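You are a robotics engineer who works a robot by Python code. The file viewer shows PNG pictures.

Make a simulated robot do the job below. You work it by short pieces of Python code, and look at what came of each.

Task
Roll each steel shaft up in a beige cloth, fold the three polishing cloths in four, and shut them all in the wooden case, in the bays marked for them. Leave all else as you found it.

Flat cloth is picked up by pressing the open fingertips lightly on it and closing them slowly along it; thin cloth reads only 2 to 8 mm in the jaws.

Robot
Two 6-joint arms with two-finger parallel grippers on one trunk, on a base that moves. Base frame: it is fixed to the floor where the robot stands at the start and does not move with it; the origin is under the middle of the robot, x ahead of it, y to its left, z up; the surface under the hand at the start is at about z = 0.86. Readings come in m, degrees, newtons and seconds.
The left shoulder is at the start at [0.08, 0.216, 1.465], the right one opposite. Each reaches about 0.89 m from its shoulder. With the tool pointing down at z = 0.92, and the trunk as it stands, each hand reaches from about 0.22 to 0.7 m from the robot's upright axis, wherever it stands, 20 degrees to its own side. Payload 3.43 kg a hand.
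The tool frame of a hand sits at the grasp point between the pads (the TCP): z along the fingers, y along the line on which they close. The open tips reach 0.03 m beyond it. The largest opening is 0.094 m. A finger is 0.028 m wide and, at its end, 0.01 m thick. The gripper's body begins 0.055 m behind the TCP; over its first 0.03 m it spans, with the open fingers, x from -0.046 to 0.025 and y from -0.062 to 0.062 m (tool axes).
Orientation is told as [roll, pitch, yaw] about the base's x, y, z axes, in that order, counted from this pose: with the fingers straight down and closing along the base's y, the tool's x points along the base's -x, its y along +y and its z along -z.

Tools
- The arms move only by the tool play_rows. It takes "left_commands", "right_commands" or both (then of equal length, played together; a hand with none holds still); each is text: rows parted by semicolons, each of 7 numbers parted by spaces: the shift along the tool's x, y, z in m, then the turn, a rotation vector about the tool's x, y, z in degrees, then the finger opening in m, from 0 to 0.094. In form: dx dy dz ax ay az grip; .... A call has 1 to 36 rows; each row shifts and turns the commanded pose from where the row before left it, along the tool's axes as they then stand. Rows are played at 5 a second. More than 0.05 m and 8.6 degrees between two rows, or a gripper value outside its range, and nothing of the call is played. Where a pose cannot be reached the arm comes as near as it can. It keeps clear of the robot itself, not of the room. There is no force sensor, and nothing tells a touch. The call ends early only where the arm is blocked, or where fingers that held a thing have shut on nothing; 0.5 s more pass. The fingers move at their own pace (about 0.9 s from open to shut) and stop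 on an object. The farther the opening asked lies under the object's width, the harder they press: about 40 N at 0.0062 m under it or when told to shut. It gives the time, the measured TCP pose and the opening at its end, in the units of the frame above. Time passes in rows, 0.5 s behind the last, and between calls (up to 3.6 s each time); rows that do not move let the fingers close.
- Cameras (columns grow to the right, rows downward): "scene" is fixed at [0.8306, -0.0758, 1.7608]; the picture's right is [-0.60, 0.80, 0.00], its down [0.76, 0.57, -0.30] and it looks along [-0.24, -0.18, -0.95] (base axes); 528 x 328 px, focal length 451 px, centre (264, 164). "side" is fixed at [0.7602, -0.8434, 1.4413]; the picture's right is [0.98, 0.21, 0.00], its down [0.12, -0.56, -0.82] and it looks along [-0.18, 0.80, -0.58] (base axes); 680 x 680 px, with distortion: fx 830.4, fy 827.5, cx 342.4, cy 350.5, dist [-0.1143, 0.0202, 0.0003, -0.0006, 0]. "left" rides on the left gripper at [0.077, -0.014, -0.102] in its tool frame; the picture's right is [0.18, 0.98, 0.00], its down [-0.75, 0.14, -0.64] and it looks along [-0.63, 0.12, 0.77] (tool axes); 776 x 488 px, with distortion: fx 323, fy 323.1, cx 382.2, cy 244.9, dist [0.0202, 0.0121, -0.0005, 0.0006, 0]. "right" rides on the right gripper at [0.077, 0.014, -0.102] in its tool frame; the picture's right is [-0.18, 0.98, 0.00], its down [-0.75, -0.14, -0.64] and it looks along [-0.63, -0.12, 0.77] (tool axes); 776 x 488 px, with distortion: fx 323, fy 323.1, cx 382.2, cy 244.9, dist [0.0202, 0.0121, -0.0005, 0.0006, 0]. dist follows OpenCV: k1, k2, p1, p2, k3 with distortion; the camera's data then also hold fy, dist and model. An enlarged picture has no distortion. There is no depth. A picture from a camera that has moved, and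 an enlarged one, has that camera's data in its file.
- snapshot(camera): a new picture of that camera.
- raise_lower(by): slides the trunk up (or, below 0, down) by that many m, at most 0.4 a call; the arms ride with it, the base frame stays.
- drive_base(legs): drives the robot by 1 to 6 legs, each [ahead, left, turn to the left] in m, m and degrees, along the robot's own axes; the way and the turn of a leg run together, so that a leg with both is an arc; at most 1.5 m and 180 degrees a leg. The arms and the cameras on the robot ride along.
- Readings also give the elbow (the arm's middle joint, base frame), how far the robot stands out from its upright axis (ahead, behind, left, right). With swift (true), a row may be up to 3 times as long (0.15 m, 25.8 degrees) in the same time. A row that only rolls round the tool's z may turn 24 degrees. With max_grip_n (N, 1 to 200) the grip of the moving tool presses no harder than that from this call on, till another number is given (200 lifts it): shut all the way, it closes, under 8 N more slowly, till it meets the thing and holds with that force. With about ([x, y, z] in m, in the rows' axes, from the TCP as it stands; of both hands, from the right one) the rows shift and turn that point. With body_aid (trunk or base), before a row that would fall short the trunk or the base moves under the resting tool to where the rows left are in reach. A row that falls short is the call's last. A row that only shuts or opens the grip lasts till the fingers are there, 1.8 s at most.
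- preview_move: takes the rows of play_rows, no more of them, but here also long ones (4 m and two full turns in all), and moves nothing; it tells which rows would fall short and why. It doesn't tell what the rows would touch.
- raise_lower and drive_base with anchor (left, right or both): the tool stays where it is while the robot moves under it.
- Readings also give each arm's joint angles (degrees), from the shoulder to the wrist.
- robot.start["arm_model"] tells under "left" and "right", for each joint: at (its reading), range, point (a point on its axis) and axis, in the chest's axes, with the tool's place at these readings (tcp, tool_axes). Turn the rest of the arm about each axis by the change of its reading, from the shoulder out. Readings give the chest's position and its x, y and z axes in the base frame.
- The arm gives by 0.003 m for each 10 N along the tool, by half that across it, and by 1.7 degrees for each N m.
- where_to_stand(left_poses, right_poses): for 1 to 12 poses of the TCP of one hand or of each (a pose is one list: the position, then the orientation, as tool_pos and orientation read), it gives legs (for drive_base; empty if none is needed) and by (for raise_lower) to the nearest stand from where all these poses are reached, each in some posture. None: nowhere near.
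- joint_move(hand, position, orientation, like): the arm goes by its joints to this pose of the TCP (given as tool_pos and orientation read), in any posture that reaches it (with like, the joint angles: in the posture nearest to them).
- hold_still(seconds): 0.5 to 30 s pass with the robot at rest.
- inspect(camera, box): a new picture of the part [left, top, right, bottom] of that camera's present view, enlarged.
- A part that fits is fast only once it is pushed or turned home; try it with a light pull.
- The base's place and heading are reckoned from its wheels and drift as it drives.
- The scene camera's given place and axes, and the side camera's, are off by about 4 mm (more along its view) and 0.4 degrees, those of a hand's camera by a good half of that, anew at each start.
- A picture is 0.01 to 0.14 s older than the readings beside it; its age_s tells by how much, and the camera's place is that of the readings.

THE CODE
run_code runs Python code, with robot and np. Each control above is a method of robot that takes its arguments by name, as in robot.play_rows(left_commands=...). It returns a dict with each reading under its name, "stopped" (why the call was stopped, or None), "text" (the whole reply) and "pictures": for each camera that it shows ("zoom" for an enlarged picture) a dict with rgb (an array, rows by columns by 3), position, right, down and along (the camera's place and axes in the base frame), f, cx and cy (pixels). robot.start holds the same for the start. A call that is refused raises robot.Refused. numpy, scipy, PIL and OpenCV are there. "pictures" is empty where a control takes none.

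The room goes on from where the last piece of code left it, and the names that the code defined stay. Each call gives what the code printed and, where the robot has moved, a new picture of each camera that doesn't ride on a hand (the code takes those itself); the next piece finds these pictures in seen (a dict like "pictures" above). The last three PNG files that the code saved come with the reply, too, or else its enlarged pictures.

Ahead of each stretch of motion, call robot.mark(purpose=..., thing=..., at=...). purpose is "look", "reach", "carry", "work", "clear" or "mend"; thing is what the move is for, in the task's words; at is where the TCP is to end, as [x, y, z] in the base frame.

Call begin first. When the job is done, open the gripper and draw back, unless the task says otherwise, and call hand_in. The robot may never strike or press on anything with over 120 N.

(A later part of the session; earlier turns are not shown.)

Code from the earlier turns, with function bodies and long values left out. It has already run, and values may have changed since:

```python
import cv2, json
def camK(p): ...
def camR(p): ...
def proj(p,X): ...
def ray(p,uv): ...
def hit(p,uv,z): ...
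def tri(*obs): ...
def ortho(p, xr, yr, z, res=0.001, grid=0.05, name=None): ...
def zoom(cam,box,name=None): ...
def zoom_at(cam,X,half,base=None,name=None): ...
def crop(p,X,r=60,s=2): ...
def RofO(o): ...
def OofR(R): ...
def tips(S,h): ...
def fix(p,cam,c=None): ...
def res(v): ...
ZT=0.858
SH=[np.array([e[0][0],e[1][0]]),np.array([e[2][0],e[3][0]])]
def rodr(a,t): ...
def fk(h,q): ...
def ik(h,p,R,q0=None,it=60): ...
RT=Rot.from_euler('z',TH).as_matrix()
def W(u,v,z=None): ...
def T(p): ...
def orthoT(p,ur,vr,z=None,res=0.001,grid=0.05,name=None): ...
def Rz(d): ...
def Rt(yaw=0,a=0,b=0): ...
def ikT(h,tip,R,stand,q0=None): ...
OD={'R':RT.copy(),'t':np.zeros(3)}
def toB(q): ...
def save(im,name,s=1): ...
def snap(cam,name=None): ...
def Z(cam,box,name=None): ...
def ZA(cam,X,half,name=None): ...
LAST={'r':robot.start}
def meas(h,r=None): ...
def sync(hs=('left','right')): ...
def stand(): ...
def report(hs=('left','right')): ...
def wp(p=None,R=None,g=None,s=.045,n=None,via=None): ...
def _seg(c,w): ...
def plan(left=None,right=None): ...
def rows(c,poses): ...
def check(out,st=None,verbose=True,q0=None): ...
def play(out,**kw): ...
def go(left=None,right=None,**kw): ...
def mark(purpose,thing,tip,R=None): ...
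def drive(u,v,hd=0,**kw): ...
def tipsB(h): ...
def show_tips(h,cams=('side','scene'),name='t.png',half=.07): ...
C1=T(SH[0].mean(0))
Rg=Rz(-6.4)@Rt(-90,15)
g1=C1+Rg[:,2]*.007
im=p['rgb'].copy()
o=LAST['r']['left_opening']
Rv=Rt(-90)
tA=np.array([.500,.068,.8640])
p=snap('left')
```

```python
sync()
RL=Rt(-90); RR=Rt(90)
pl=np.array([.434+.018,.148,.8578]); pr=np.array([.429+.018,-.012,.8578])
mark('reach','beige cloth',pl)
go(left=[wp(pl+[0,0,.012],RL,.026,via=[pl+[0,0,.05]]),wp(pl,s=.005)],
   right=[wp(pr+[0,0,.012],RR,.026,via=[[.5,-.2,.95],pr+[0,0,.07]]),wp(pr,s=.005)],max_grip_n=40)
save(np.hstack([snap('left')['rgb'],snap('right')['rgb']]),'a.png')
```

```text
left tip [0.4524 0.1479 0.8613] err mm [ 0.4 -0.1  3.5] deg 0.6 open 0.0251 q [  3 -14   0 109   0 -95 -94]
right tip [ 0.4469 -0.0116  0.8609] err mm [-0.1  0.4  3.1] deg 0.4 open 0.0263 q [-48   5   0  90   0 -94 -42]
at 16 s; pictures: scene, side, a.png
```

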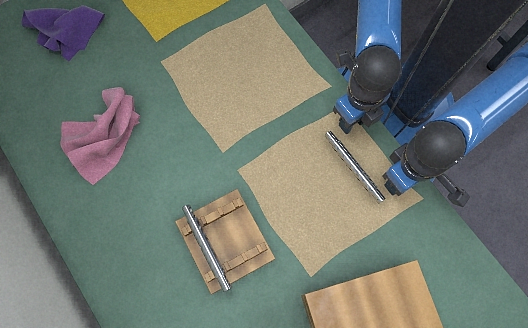

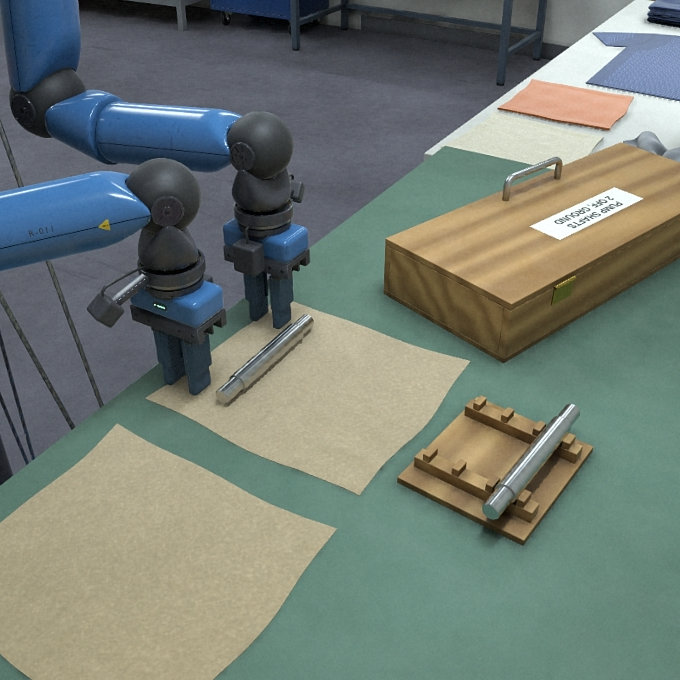

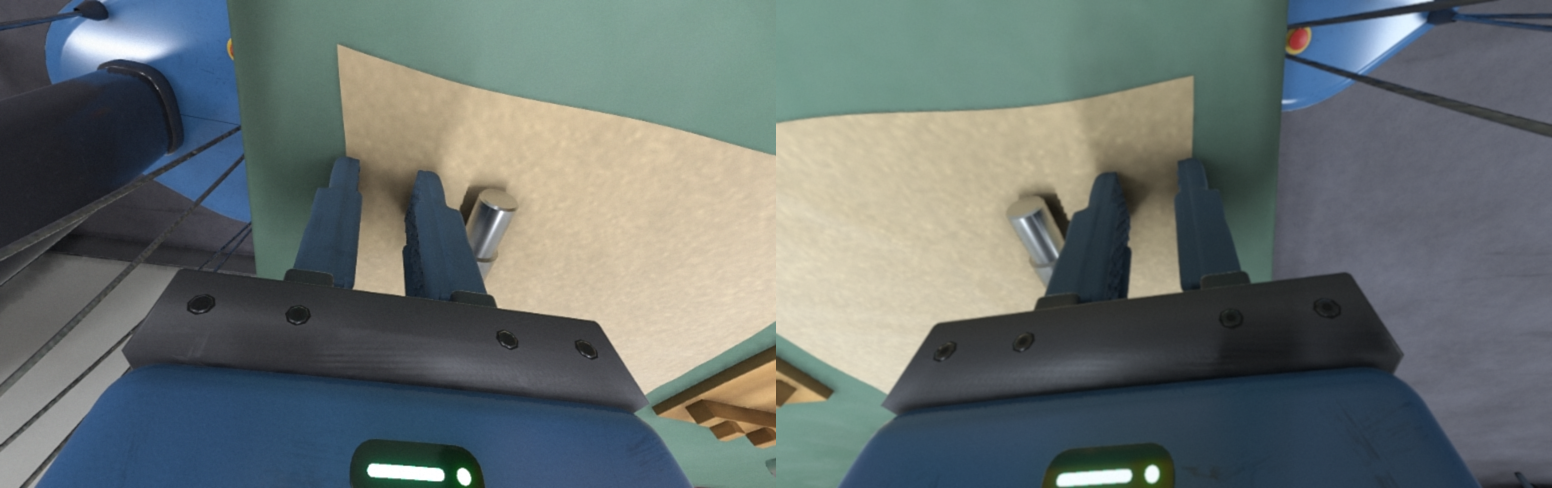

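```python
ZC=0.861
mark('work','beige cloth',pl+[.012,0,.001])
d=np.array([.011,0,.0012])
go(left=[wp(pl+d,g=0.0,n=4),wp(n=2)],right=[wp(pr+d,g=0.0,n=4),wp(n=2)])
def hands(name='a.png',half=.05):
    save(np.hstack([ZA(h,meas(h)[0],half)['rgb'] for h in('left','right')]),name)
hands(); ZA('side',[.47,.05,.87],.11,'b.png');
```

```text
left tip [0.4641 0.1483 0.8613] err mm [1.1 0.3 2.3] deg 0.2 open 0.0021 q [  3 -12   0 108   0 -96 -94]
right tip [ 0.4576 -0.0117  0.861 ] err mm [-0.4  0.3  2. ] deg 0.2 open 0.0018 q [-47   6   0  88   0 -95 -43]
at 17 s; pictures: scene, side, a.png, b.png
```

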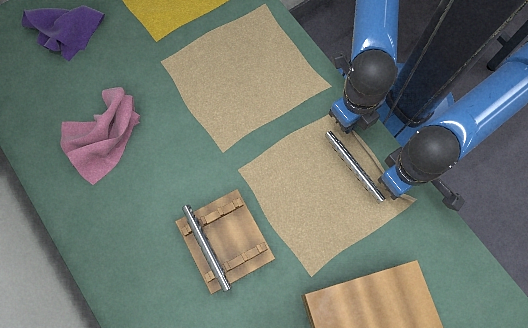

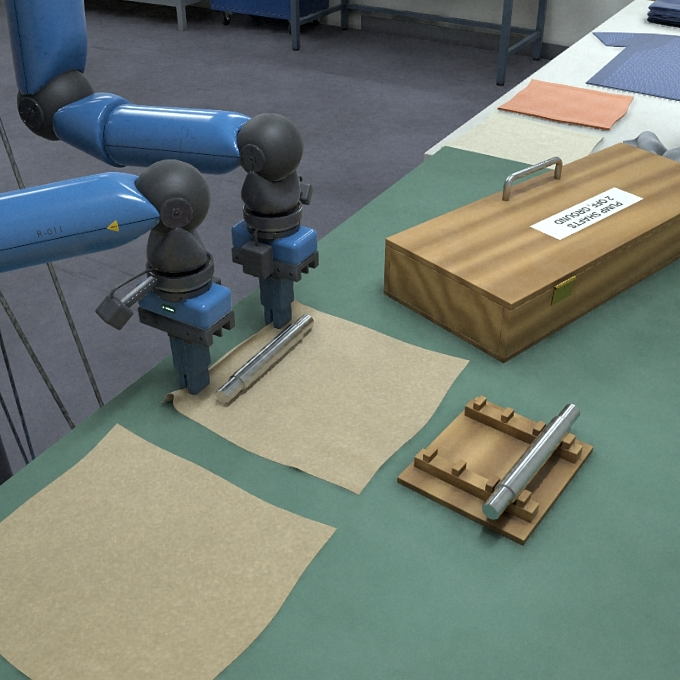

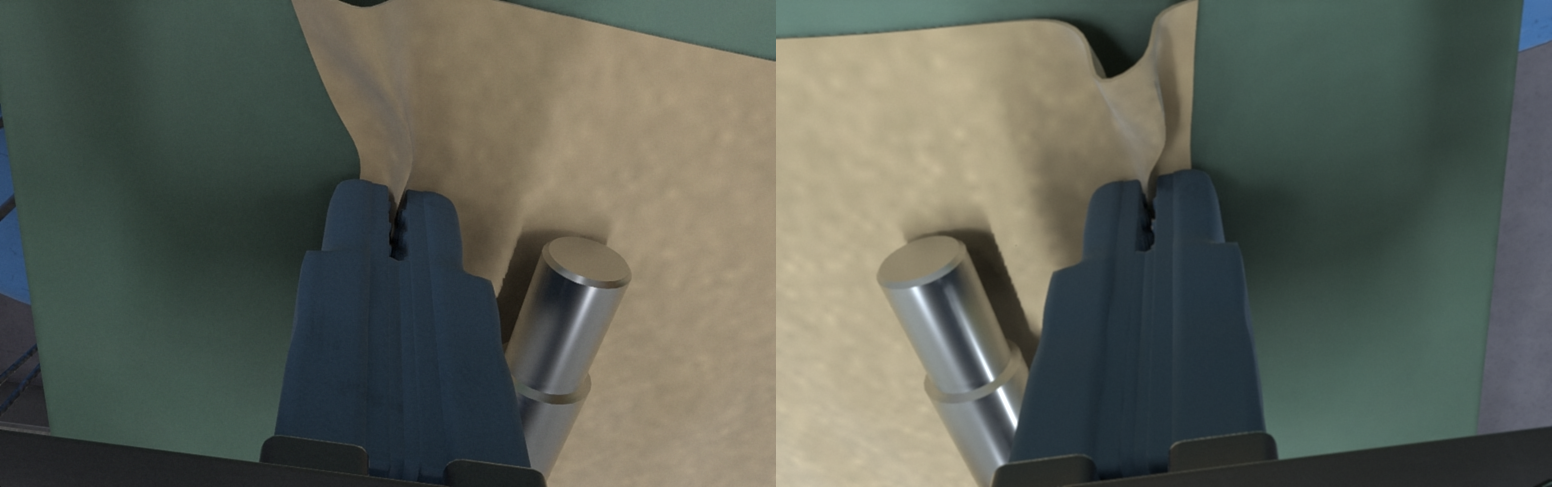

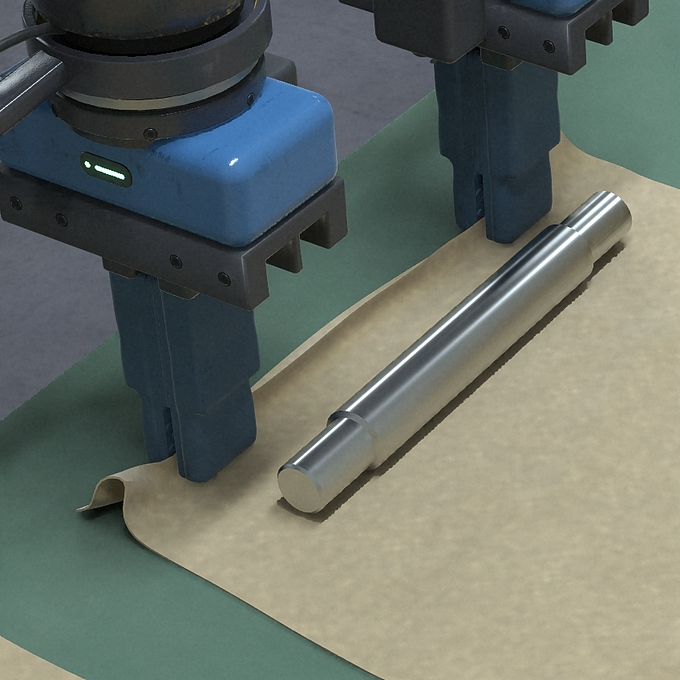

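```python
cu,cz=.504,.8715
def arc(v,L,R_,yaw):
    o=[]
    for th in(35,70,100,130):
        t=np.radians(th); l=L-.0117*t
        o.append(wp([cu-.0117*np.sin(t)-l*np.cos(t),v,cz-.0117*np.cos(t)+l*np.sin(t)+.001],Rt(yaw,-th/130*8)))
    o.append(wp([cu+.013,v,cz+.0165],Rt(yaw,-12)))
    return o
mark('work','beige cloth',[cu+.013,.148,cz+.0165])
go(left=arc(.148,.041,RL,-90),right=arc(-.012,.045,RR,90))
hands(half=.06); ZA('side',[.49,.05,.88],.11,'b.png');
```

```text
left tip [0.518  0.1485 0.8892] err mm [1.  0.5 1.2] deg 0.3 open 0.0021 q [   2    4    0   95   -1 -111  -93]
right tip [ 0.5173 -0.012   0.8886] err mm [ 0.3 -0.   0.6] deg 0.1 open 0.0018 q [ -37   19    0   75    7 -103  -52]
at 19 s; pictures: scene, side, a.png, b.png
```

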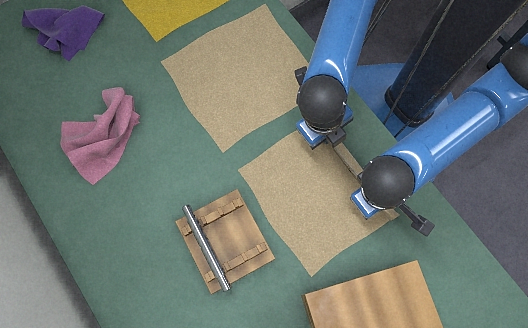

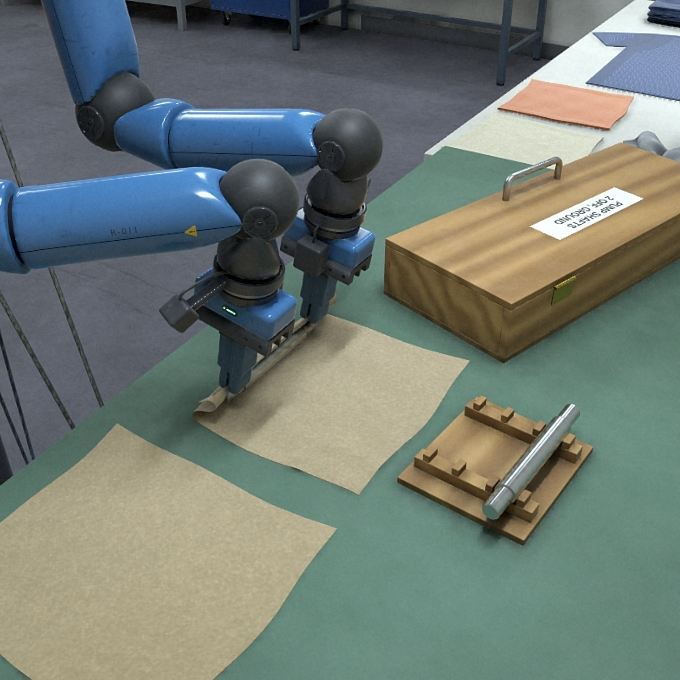

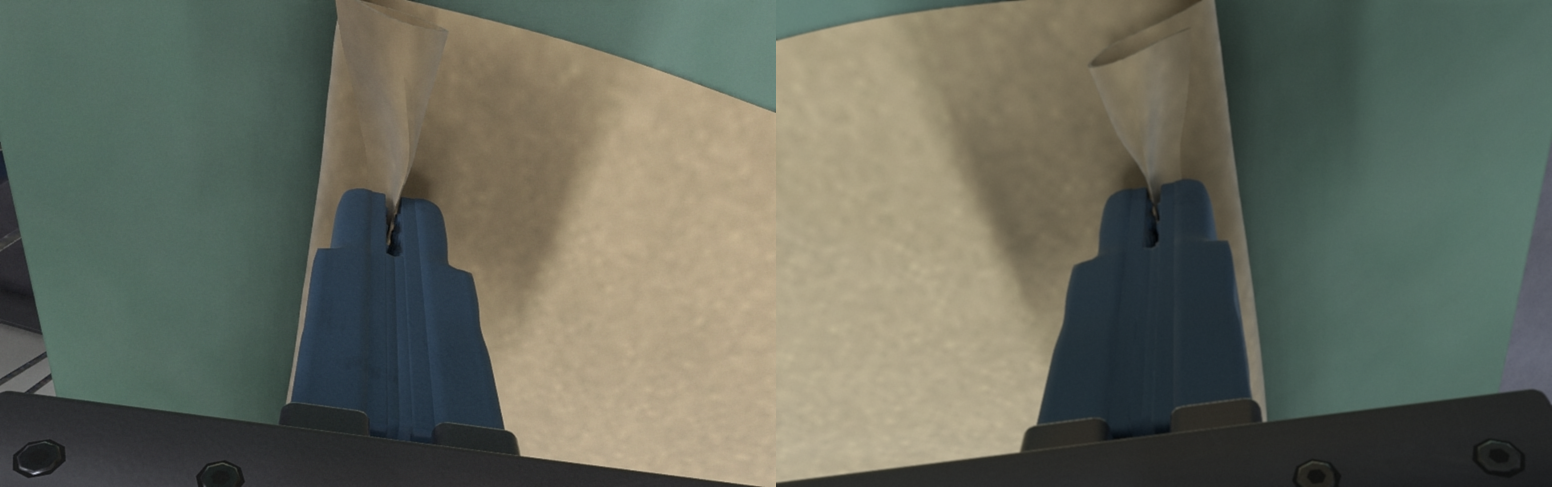

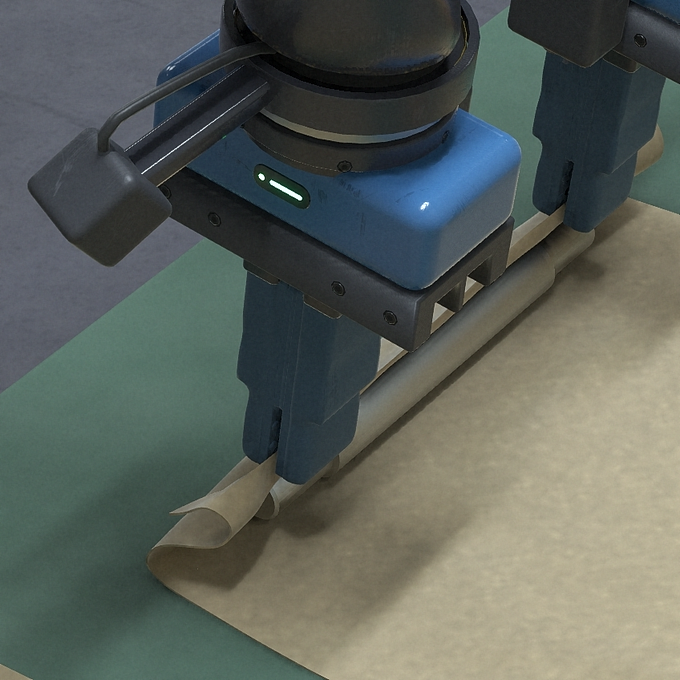

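```python
mark('work','beige cloth',[cu+.035,.148,cz+.02])
go(left=[wp([cu+.019,.148,cz+.0165]),wp([cu+.035,.148,cz+.016],g=.034,n=3)],right=[wp([cu+.019,-.012,cz+.0165]),wp([cu+.035,-.012,cz+.016],g=.034,n=3)])
hands(half=.07); ZA('side',[.51,.05,.88],.11,'b.png');
```

```text
left tip [0.5392 0.1477 0.8882] err mm [ 0.2 -0.3  0.7] deg 0.2 open 0.0342 q [   2    7    0   91   -1 -110  -93]
right tip [ 0.5389 -0.0113  0.8875] err mm [-0.1  0.7  0. ] deg 0.1 open 0.0343 q [ -36   22    0   70    7 -102  -53]
at 21 s; pictures: scene, side, a.png, b.png
```

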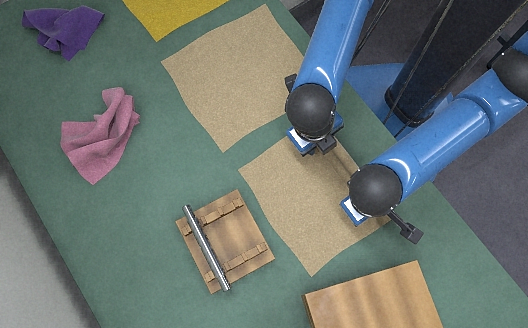

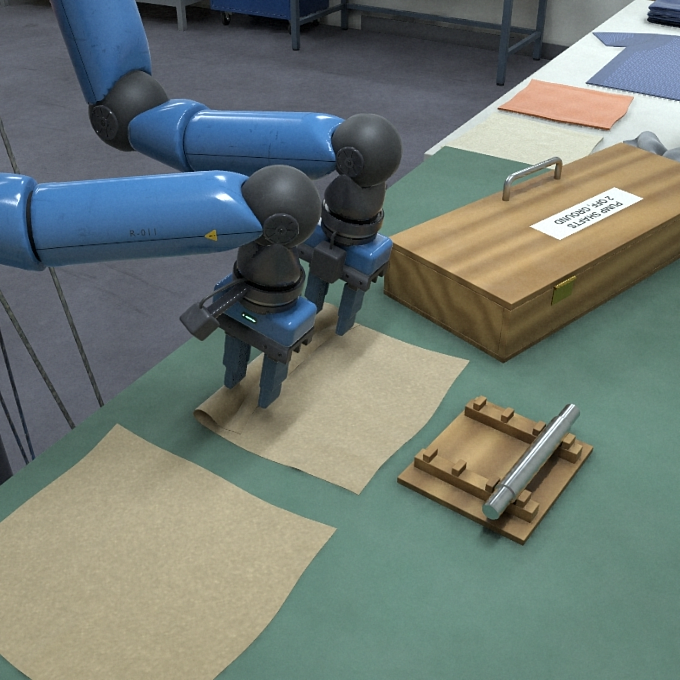

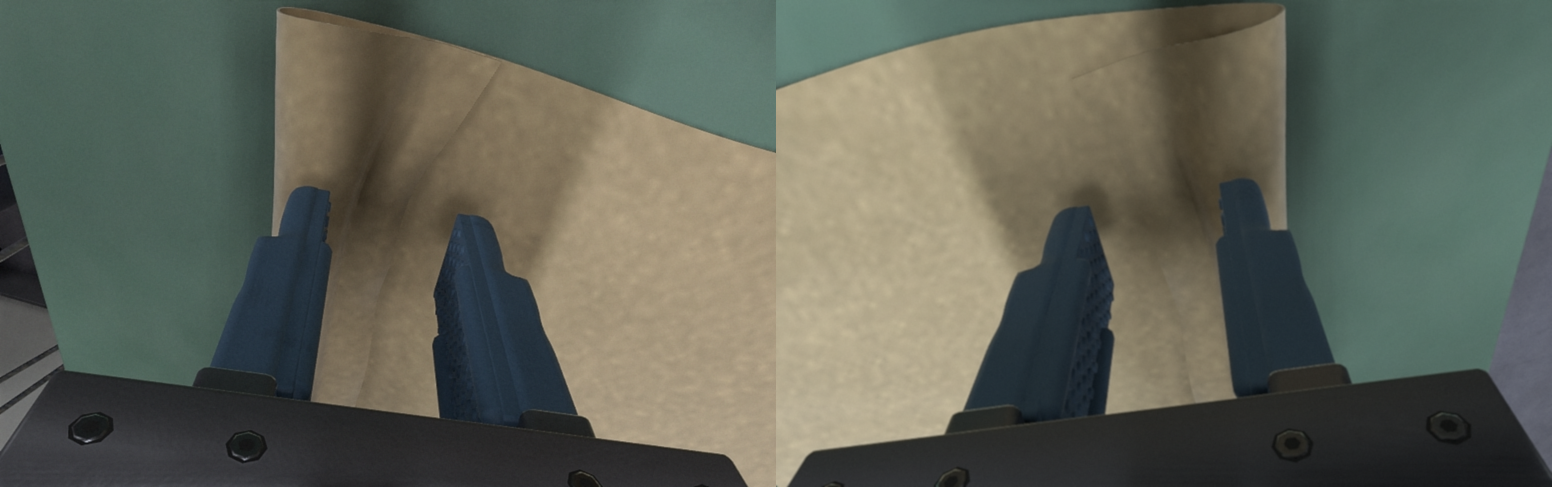

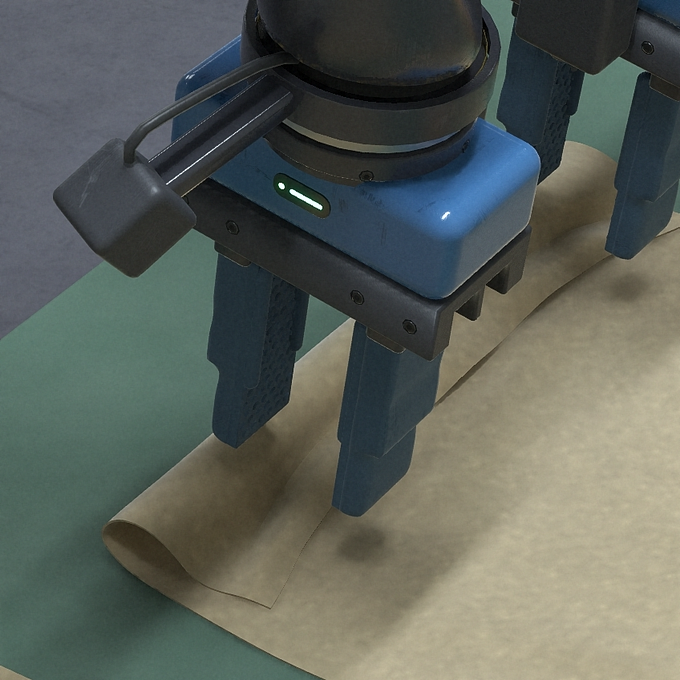

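```python
a=ortho(snap('left'),(.46,.60),(-.09,.23),.8715,.0003,.01); b=ortho(snap('right'),(.46,.60),(-.09,.23),.8715,.0003,.01)
save(np.vstack([a,b]),'a.png')
ortho(ZA('side',[.52,.06,.87],.12),(.46,.60),(-.09,.23),.862,.0003,.01,name='b.png');
print(snap('left')['position'],snap('right')['position'])
```

```text
[0.5512 0.2225 1.0198] [ 0.5498 -0.0892  1.0193]
at 21 s; pictures: a.png, b.png
```

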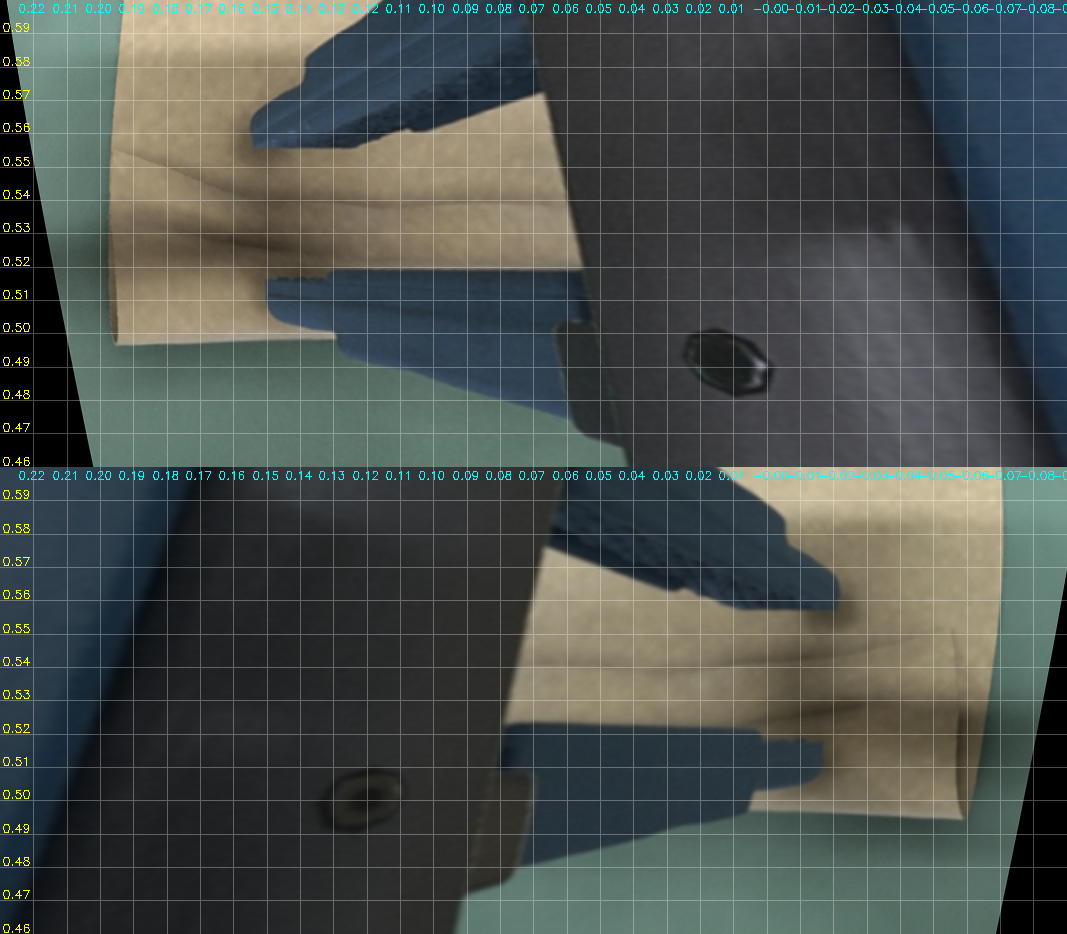

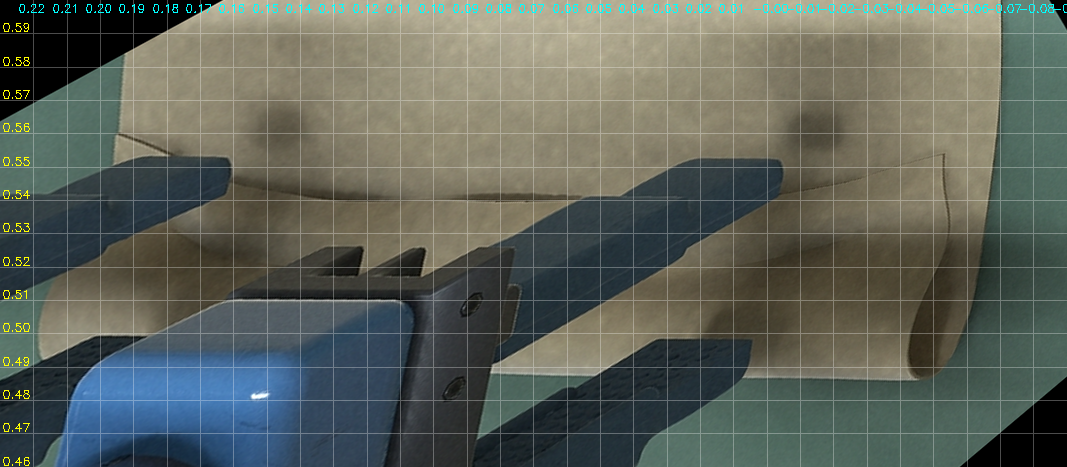

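```python
cu=.511; cz=.8715
def both(f):
    return dict(left=f(.143,-90),right=f(-.007,90))
def gp(u,z,v,yaw,a,d=.005,**k):
    R=Rt(yaw,a); return wp(np.array([u,v,z])+R[:,2]*d,R,**k)
mark('work','steel shaft',[cu,.143,cz-.005])
go(**both(lambda v,y:[gp(cu,cz+.026,v,y,12,g=.04),gp(cu,cz,v,y,12,s=.009,g=.036),wp(g=0.)]),max_grip_n=25)
hands(half=.07); ZA('side',[.51,.05,.88],.11,'b.png');
```

```text
left tip [0.5119 0.1432 0.8677] err mm [-0.1  0.2  1.1] deg 0.5 open 0.0224 q [  2 -13   0 108   0 -83 -92]
right tip [ 0.5119 -0.0072  0.8667] err mm [-0.1 -0.2  0.1] deg 0.4 open 0.0206 q [-46   7   0  87  -8 -86 -43]
at 24 s; pictures: scene, side, a.png, b.png
```

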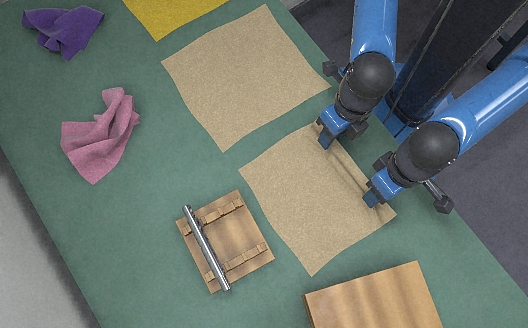

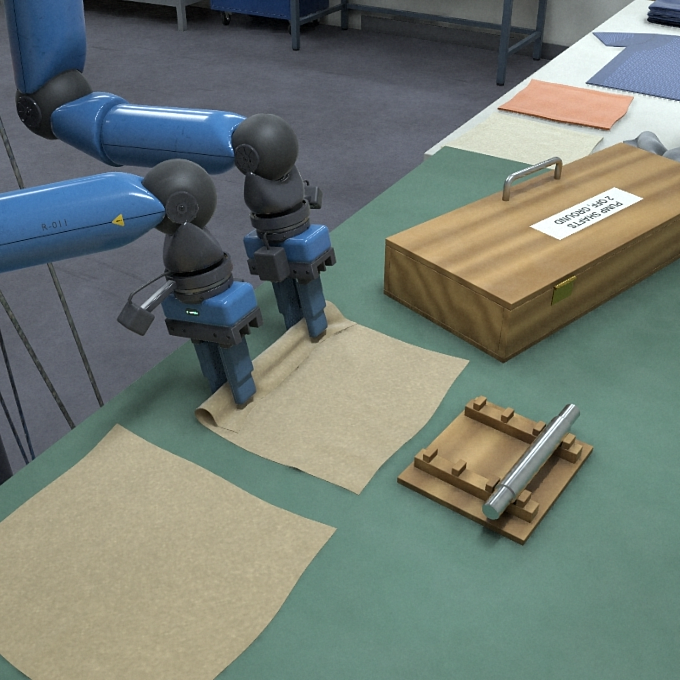

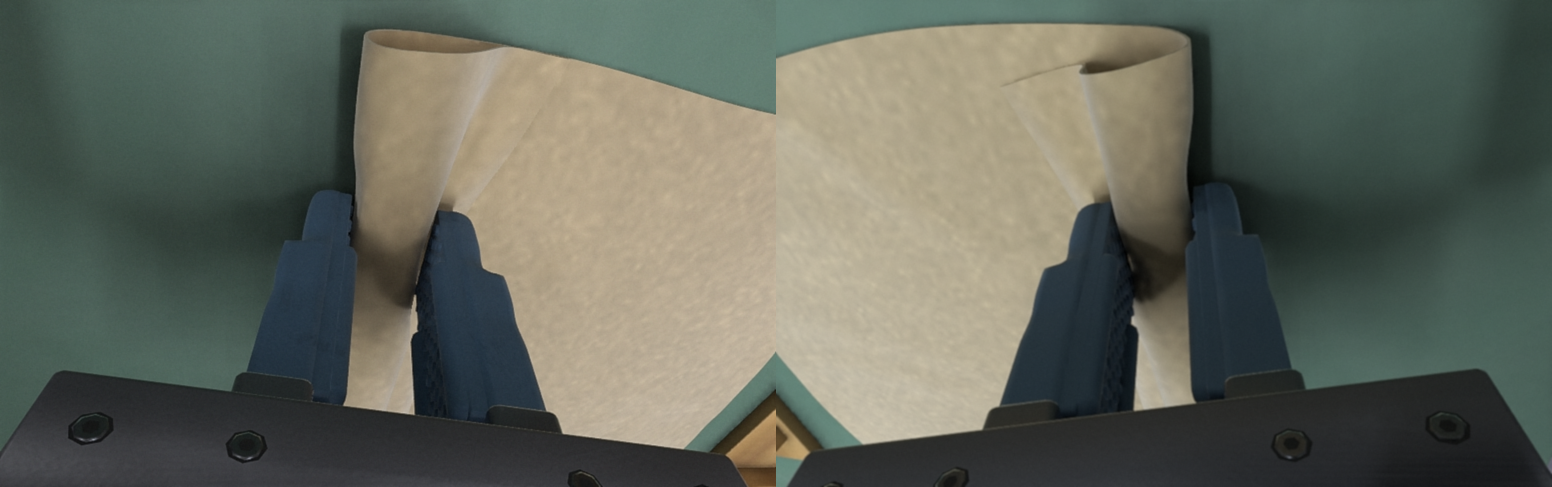

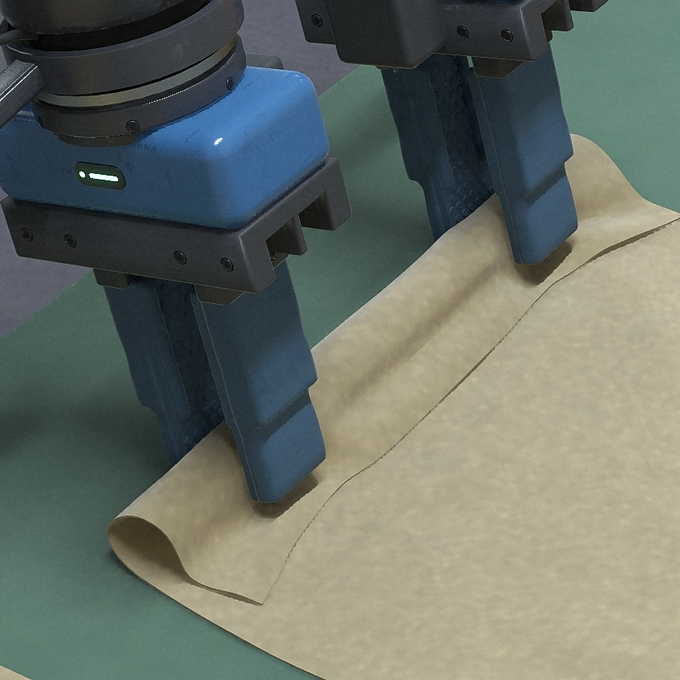

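```python
mark('work','steel shaft',[.468,.143,cz+.022])
go(**both(lambda v,y:[gp(.468,cz+.027,v,y,-6,s=.014,via=[[.505,v,cz+.022]])]))
hands(half=.07); ZA('side',[.48,.05,.88],.11,'b.png');
```

```text
left tip [0.4673 0.1434 0.8936] err mm [-0.2  0.4  0. ] deg 0.2 open 0.0224 q [   2   -8    0  109    0 -107  -92]
right tip [ 0.4678 -0.007   0.8929] err mm [ 0.3 -0.  -0.7] deg 0.2 open 0.0204 q [ -44   10    0   89    4 -103  -45]
at 25 s; pictures: scene, side, a.png, b.png
```

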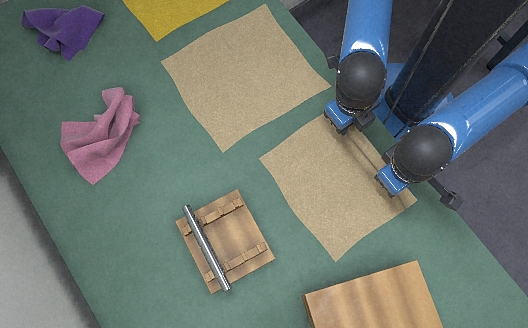

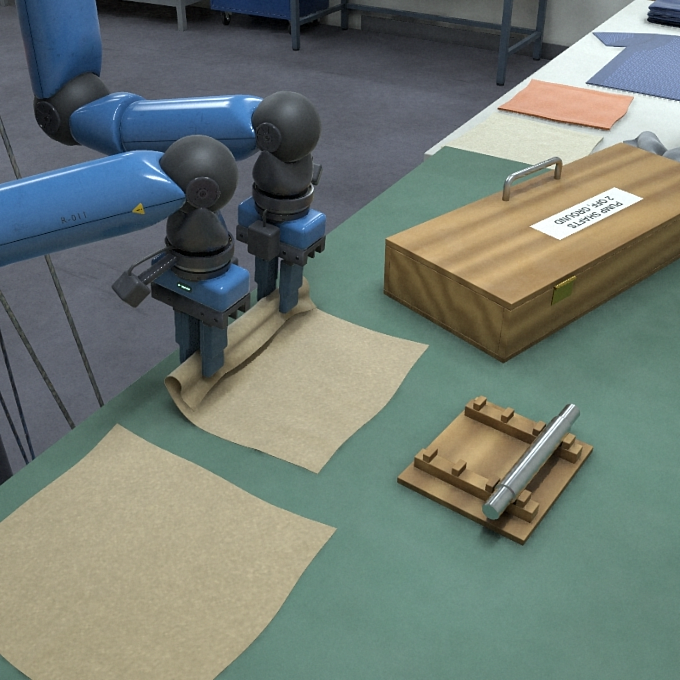

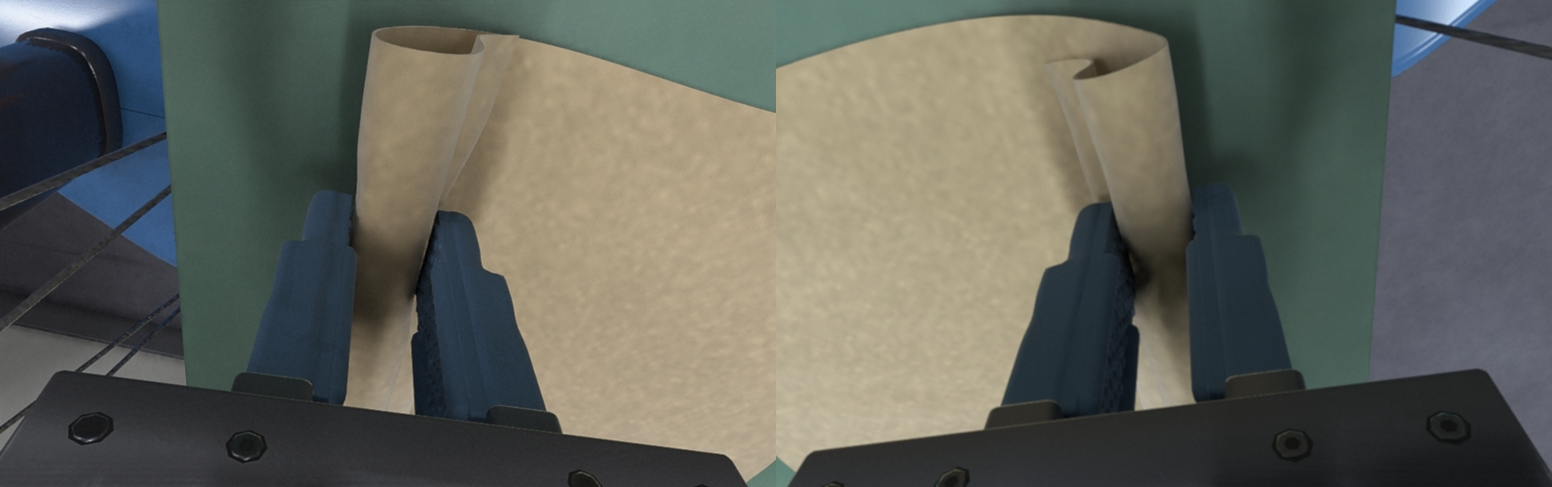

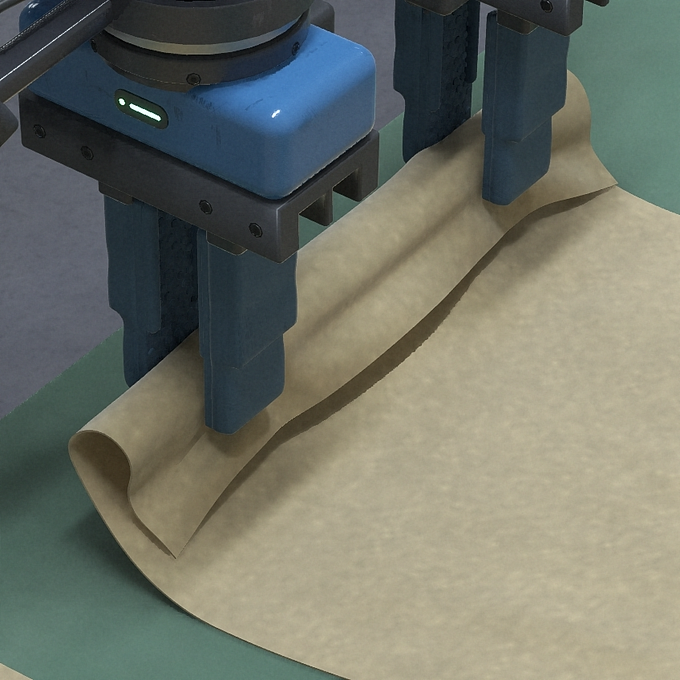

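```python
s=stand(); print(s)
for zc_ in(s[3],s[3]+.042):
  for u,z in((.468,.893),(.48,.88),(.50,.868),(.6,.868)):
    o=[]
    for h,v,y in(('left',.143,-90),('right',-.007,90)):
        q=LAST['r'][h+'_joint angles']; best=0
        for a in range(0,-60,-1):
            q,e=ikT(h,[u,v,z],Rt(y,a),(s[0],s[1],s[2],zc_),q)
            if e>1e-3 or q[5]<-114.5: break
            best=a
        o.append(best)
    print(round(zc_,3),u,z,o)
```

```text
(np.float64(0.10856035851400332), np.float64(-0.08421913470533322), np.float64(0.38040096605398016), np.float64(1.4648))
1.465 0.468 0.893 [-14, -49]
1.465 0.48 0.88 [-17, -45]
1.465 0.5 0.868 [-22, -39]
1.465 0.6 0.868 [-35, -20]
1.507 0.468 0.893 [-25, -42]
1.507 0.48 0.88 [-32, -37]
1.507 0.5 0.868 [-47, -32]
1.507 0.6 0.868 [-29, -13]
at 25 s; pictures: none, as the robot has not moved
```

```python
mark('work','steel shaft',[.497,.143,cz+.002])
r=robot.raise_lower(by=.04,anchor='both'); LAST['r']=r; report(); sync(); print(stand())
go(**both(lambda v,y:[gp(.476,cz+.021,v,y,-26),gp(.488,cz+.013,v,y,-30,s=.008)]))
hands(half=.07); ZA('side',[.48,.05,.88],.11,'b.png');
```

```text
left tip [0.4676 0.1438 0.8933] err mm [ 0.1  0.8 -0.3] deg 0.2 open 0.0224 q [   2   -8    0  102    0 -100  -92]
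right tip [ 0.468  -0.0066  0.8928] err mm [ 0.5  0.4 -0.8] deg 0.2 open 0.0204 q [-44  10   0  81   4 -96 -46]
(np.float64(0.10878387207001687), np.float64(-0.08393621830376172), np.float64(0.38040096605398016), np.float64(1.505))
left tip [0.4865 0.1435 0.8802] err mm [1.  0.5 0. ] deg 0.4 open 0.0218 q [   1   11    0   73   -1 -114  -92]
right tip [ 0.4863 -0.0069  0.8805] err mm [0.8 0.1 0.3] deg 0.3 open 0.0204 q [-35  29   0  45  17 -99 -55]
at 28 s; pictures: scene, side, a.png, b.png
```

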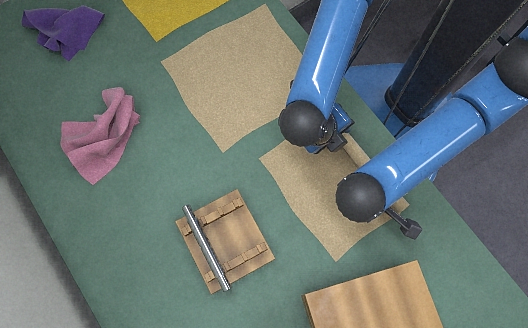

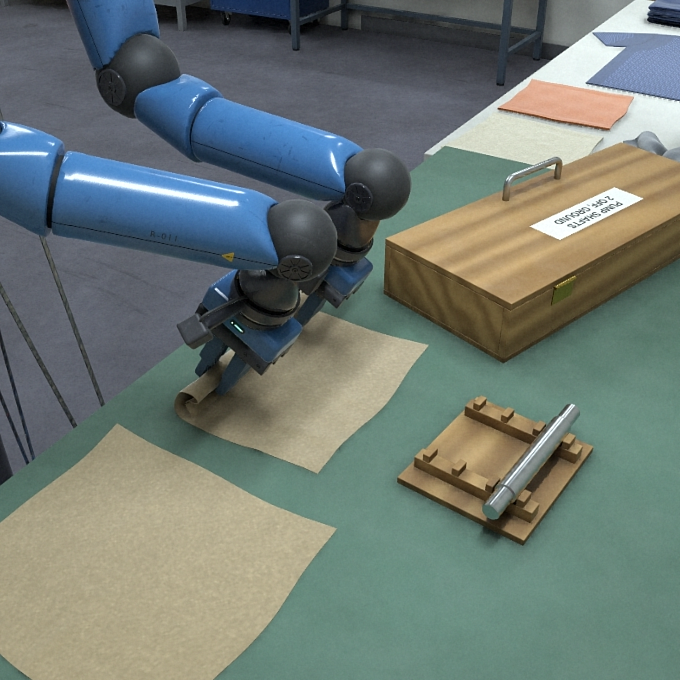

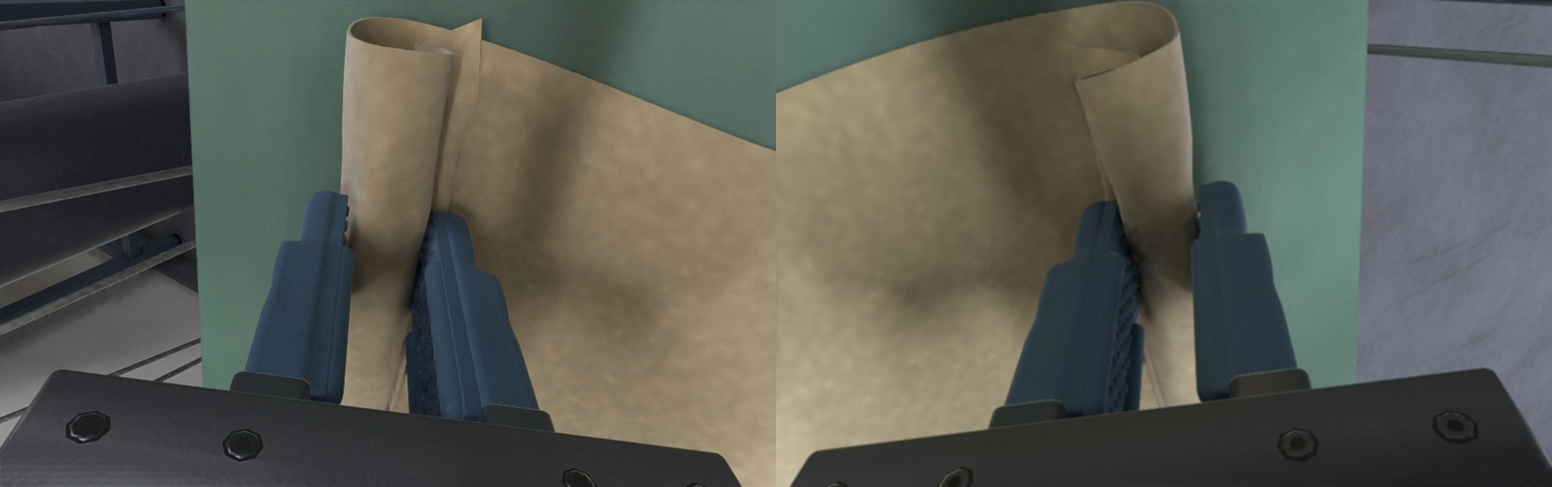

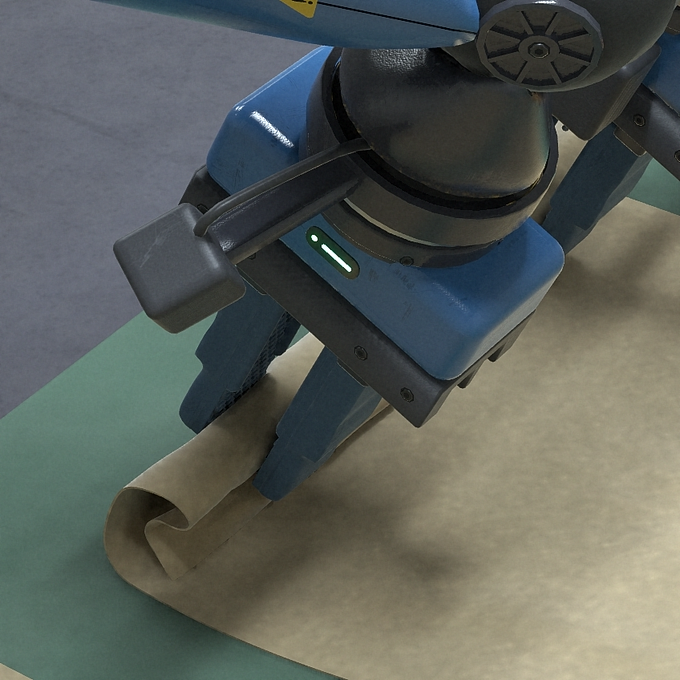

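```python
go(**both(lambda v,y:[gp(.500,cz+.007,v,y,-30,s=.007),gp(.505,cz+.003,v,y,-24,s=.007)]))
ZA('side',[.49,.03,.88],.09,'a.png')
mark('clear','steel shaft',[.515,.143,.90])
def rel(v,y):
    R=Rt(y,-24); t=np.array([.505,v,cz+.003])+R[:,2]*.005; e=np.array([-np.cos(np.radians(24)),0,np.sin(np.radians(24))])
    return [wp(t+e*.004,g=.032,n=2),wp(),wp([.512,v,.903],Rt(y,-5),s=.012)]
go(**both(rel))
hands('c.png',half=.08); ZA('side',[.50,.05,.88],.11,'b.png');
```

```text
left tip [0.5013 0.1427 0.8712] err mm [-1.6 -0.3  1.2] deg 0.4 open 0.0218 q [   1   10    0   74   -1 -108  -92]
right tip [ 0.5013 -0.0076  0.8712] err mm [-1.7 -0.6  1.2] deg 0.4 open 0.0204 q [-35  28   0  47  14 -95 -55]
left tip [0.513  0.1428 0.9038] err mm [ 1.  -0.2  0.8] deg 0.5 open 0.0319 q [   1   -2    0   98    0 -101  -92]
right tip [ 0.512 -0.007  0.903] err mm [-0. -0.  0.] deg 0.2 open 0.0315 q [-40  15   0  76   3 -96 -50]
at 31 s; pictures: scene, side, a.png, c.png, b.png
```

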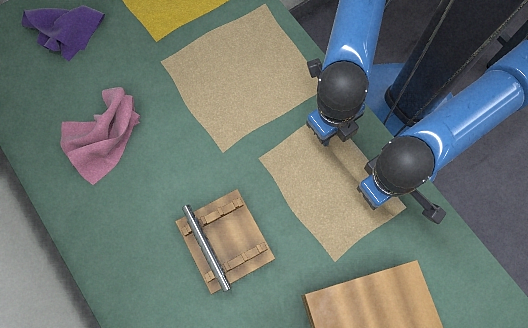

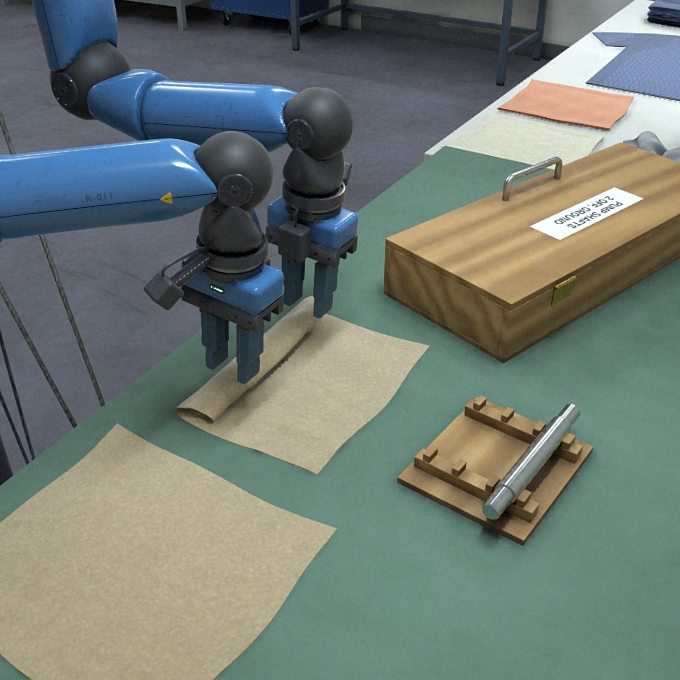

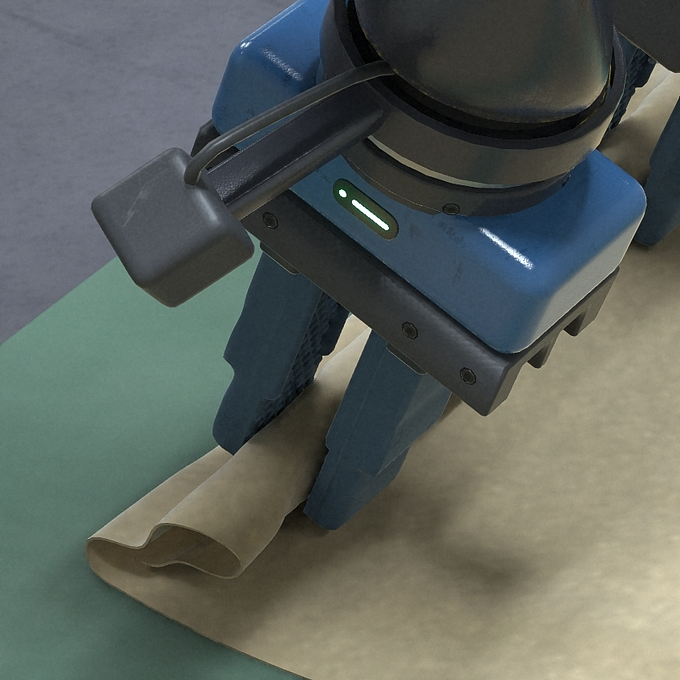

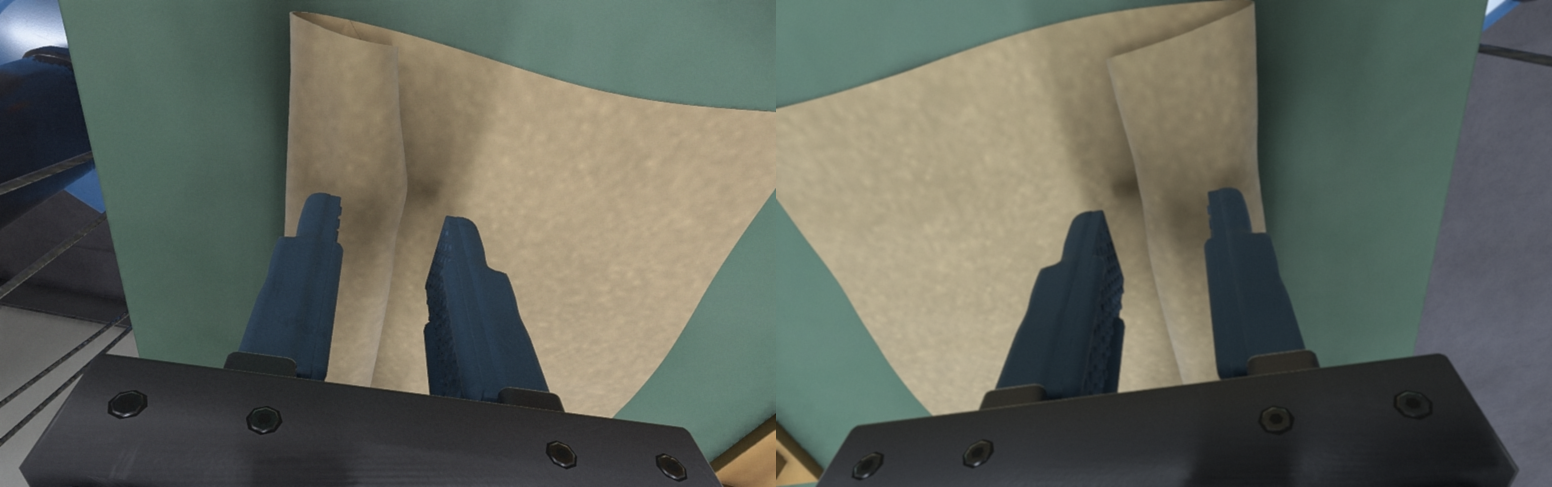

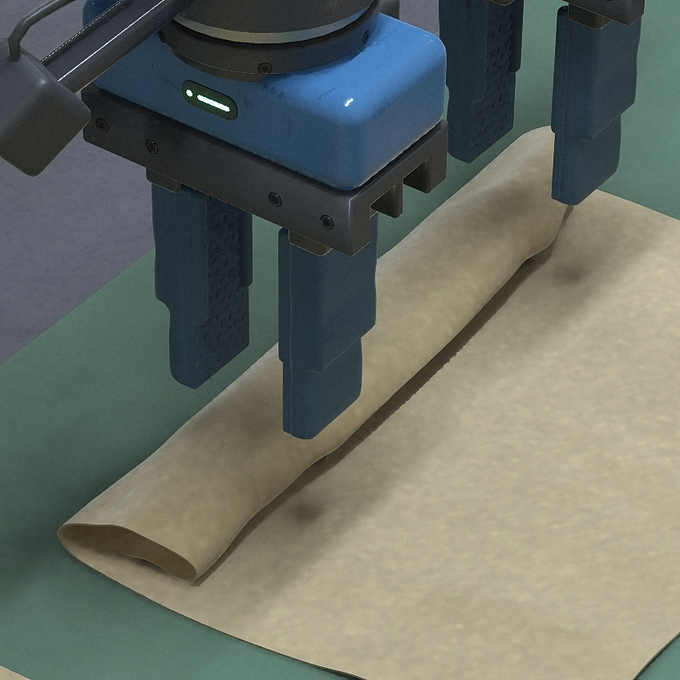

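```python
sync()
def sweep(c,z,v,y=-90,L=.098,first=False):
    R=Rt(y)
    return [wp([c-.027,v,z+.001],R,.013,s=.03,via=[[c+.01,v,z+.024],[c-.03,v,z+.024]] if not first else [[c-.03,v,z+.025]]),wp([c-.027+L,v,z+.0005],s=.016)]
mark('work','steel shaft',[.574,.068,.882])
go(left=sweep(.503,.8815,.068,first=True)+[wp([.572,.068,.902])],right=[wp([.46,-.30,.93],Rt(90),.026,via=[[.51,-.1,.94]],s=.045)])
ZA('side',[.55,.06,.87],.14,'b.png'); ortho(snap('left'),(.44,.72),(-.09,.23),.873,.0004,.02,name='a.png');
```

```text
left tip [0.5721 0.0677 0.9015] err mm [ 0.1 -0.3 -0.5] deg 0.1 open 0.0129 q [-10   6   0  89   0 -95 -80]
right tip [ 0.459  -0.2999  0.9297] err mm [-1.   0.1 -0.3] deg 0.4 open 0.0255 q [   1  -14    0  114    0 -100  -90]
at 35 s; pictures: scene, side, b.png, a.png
```

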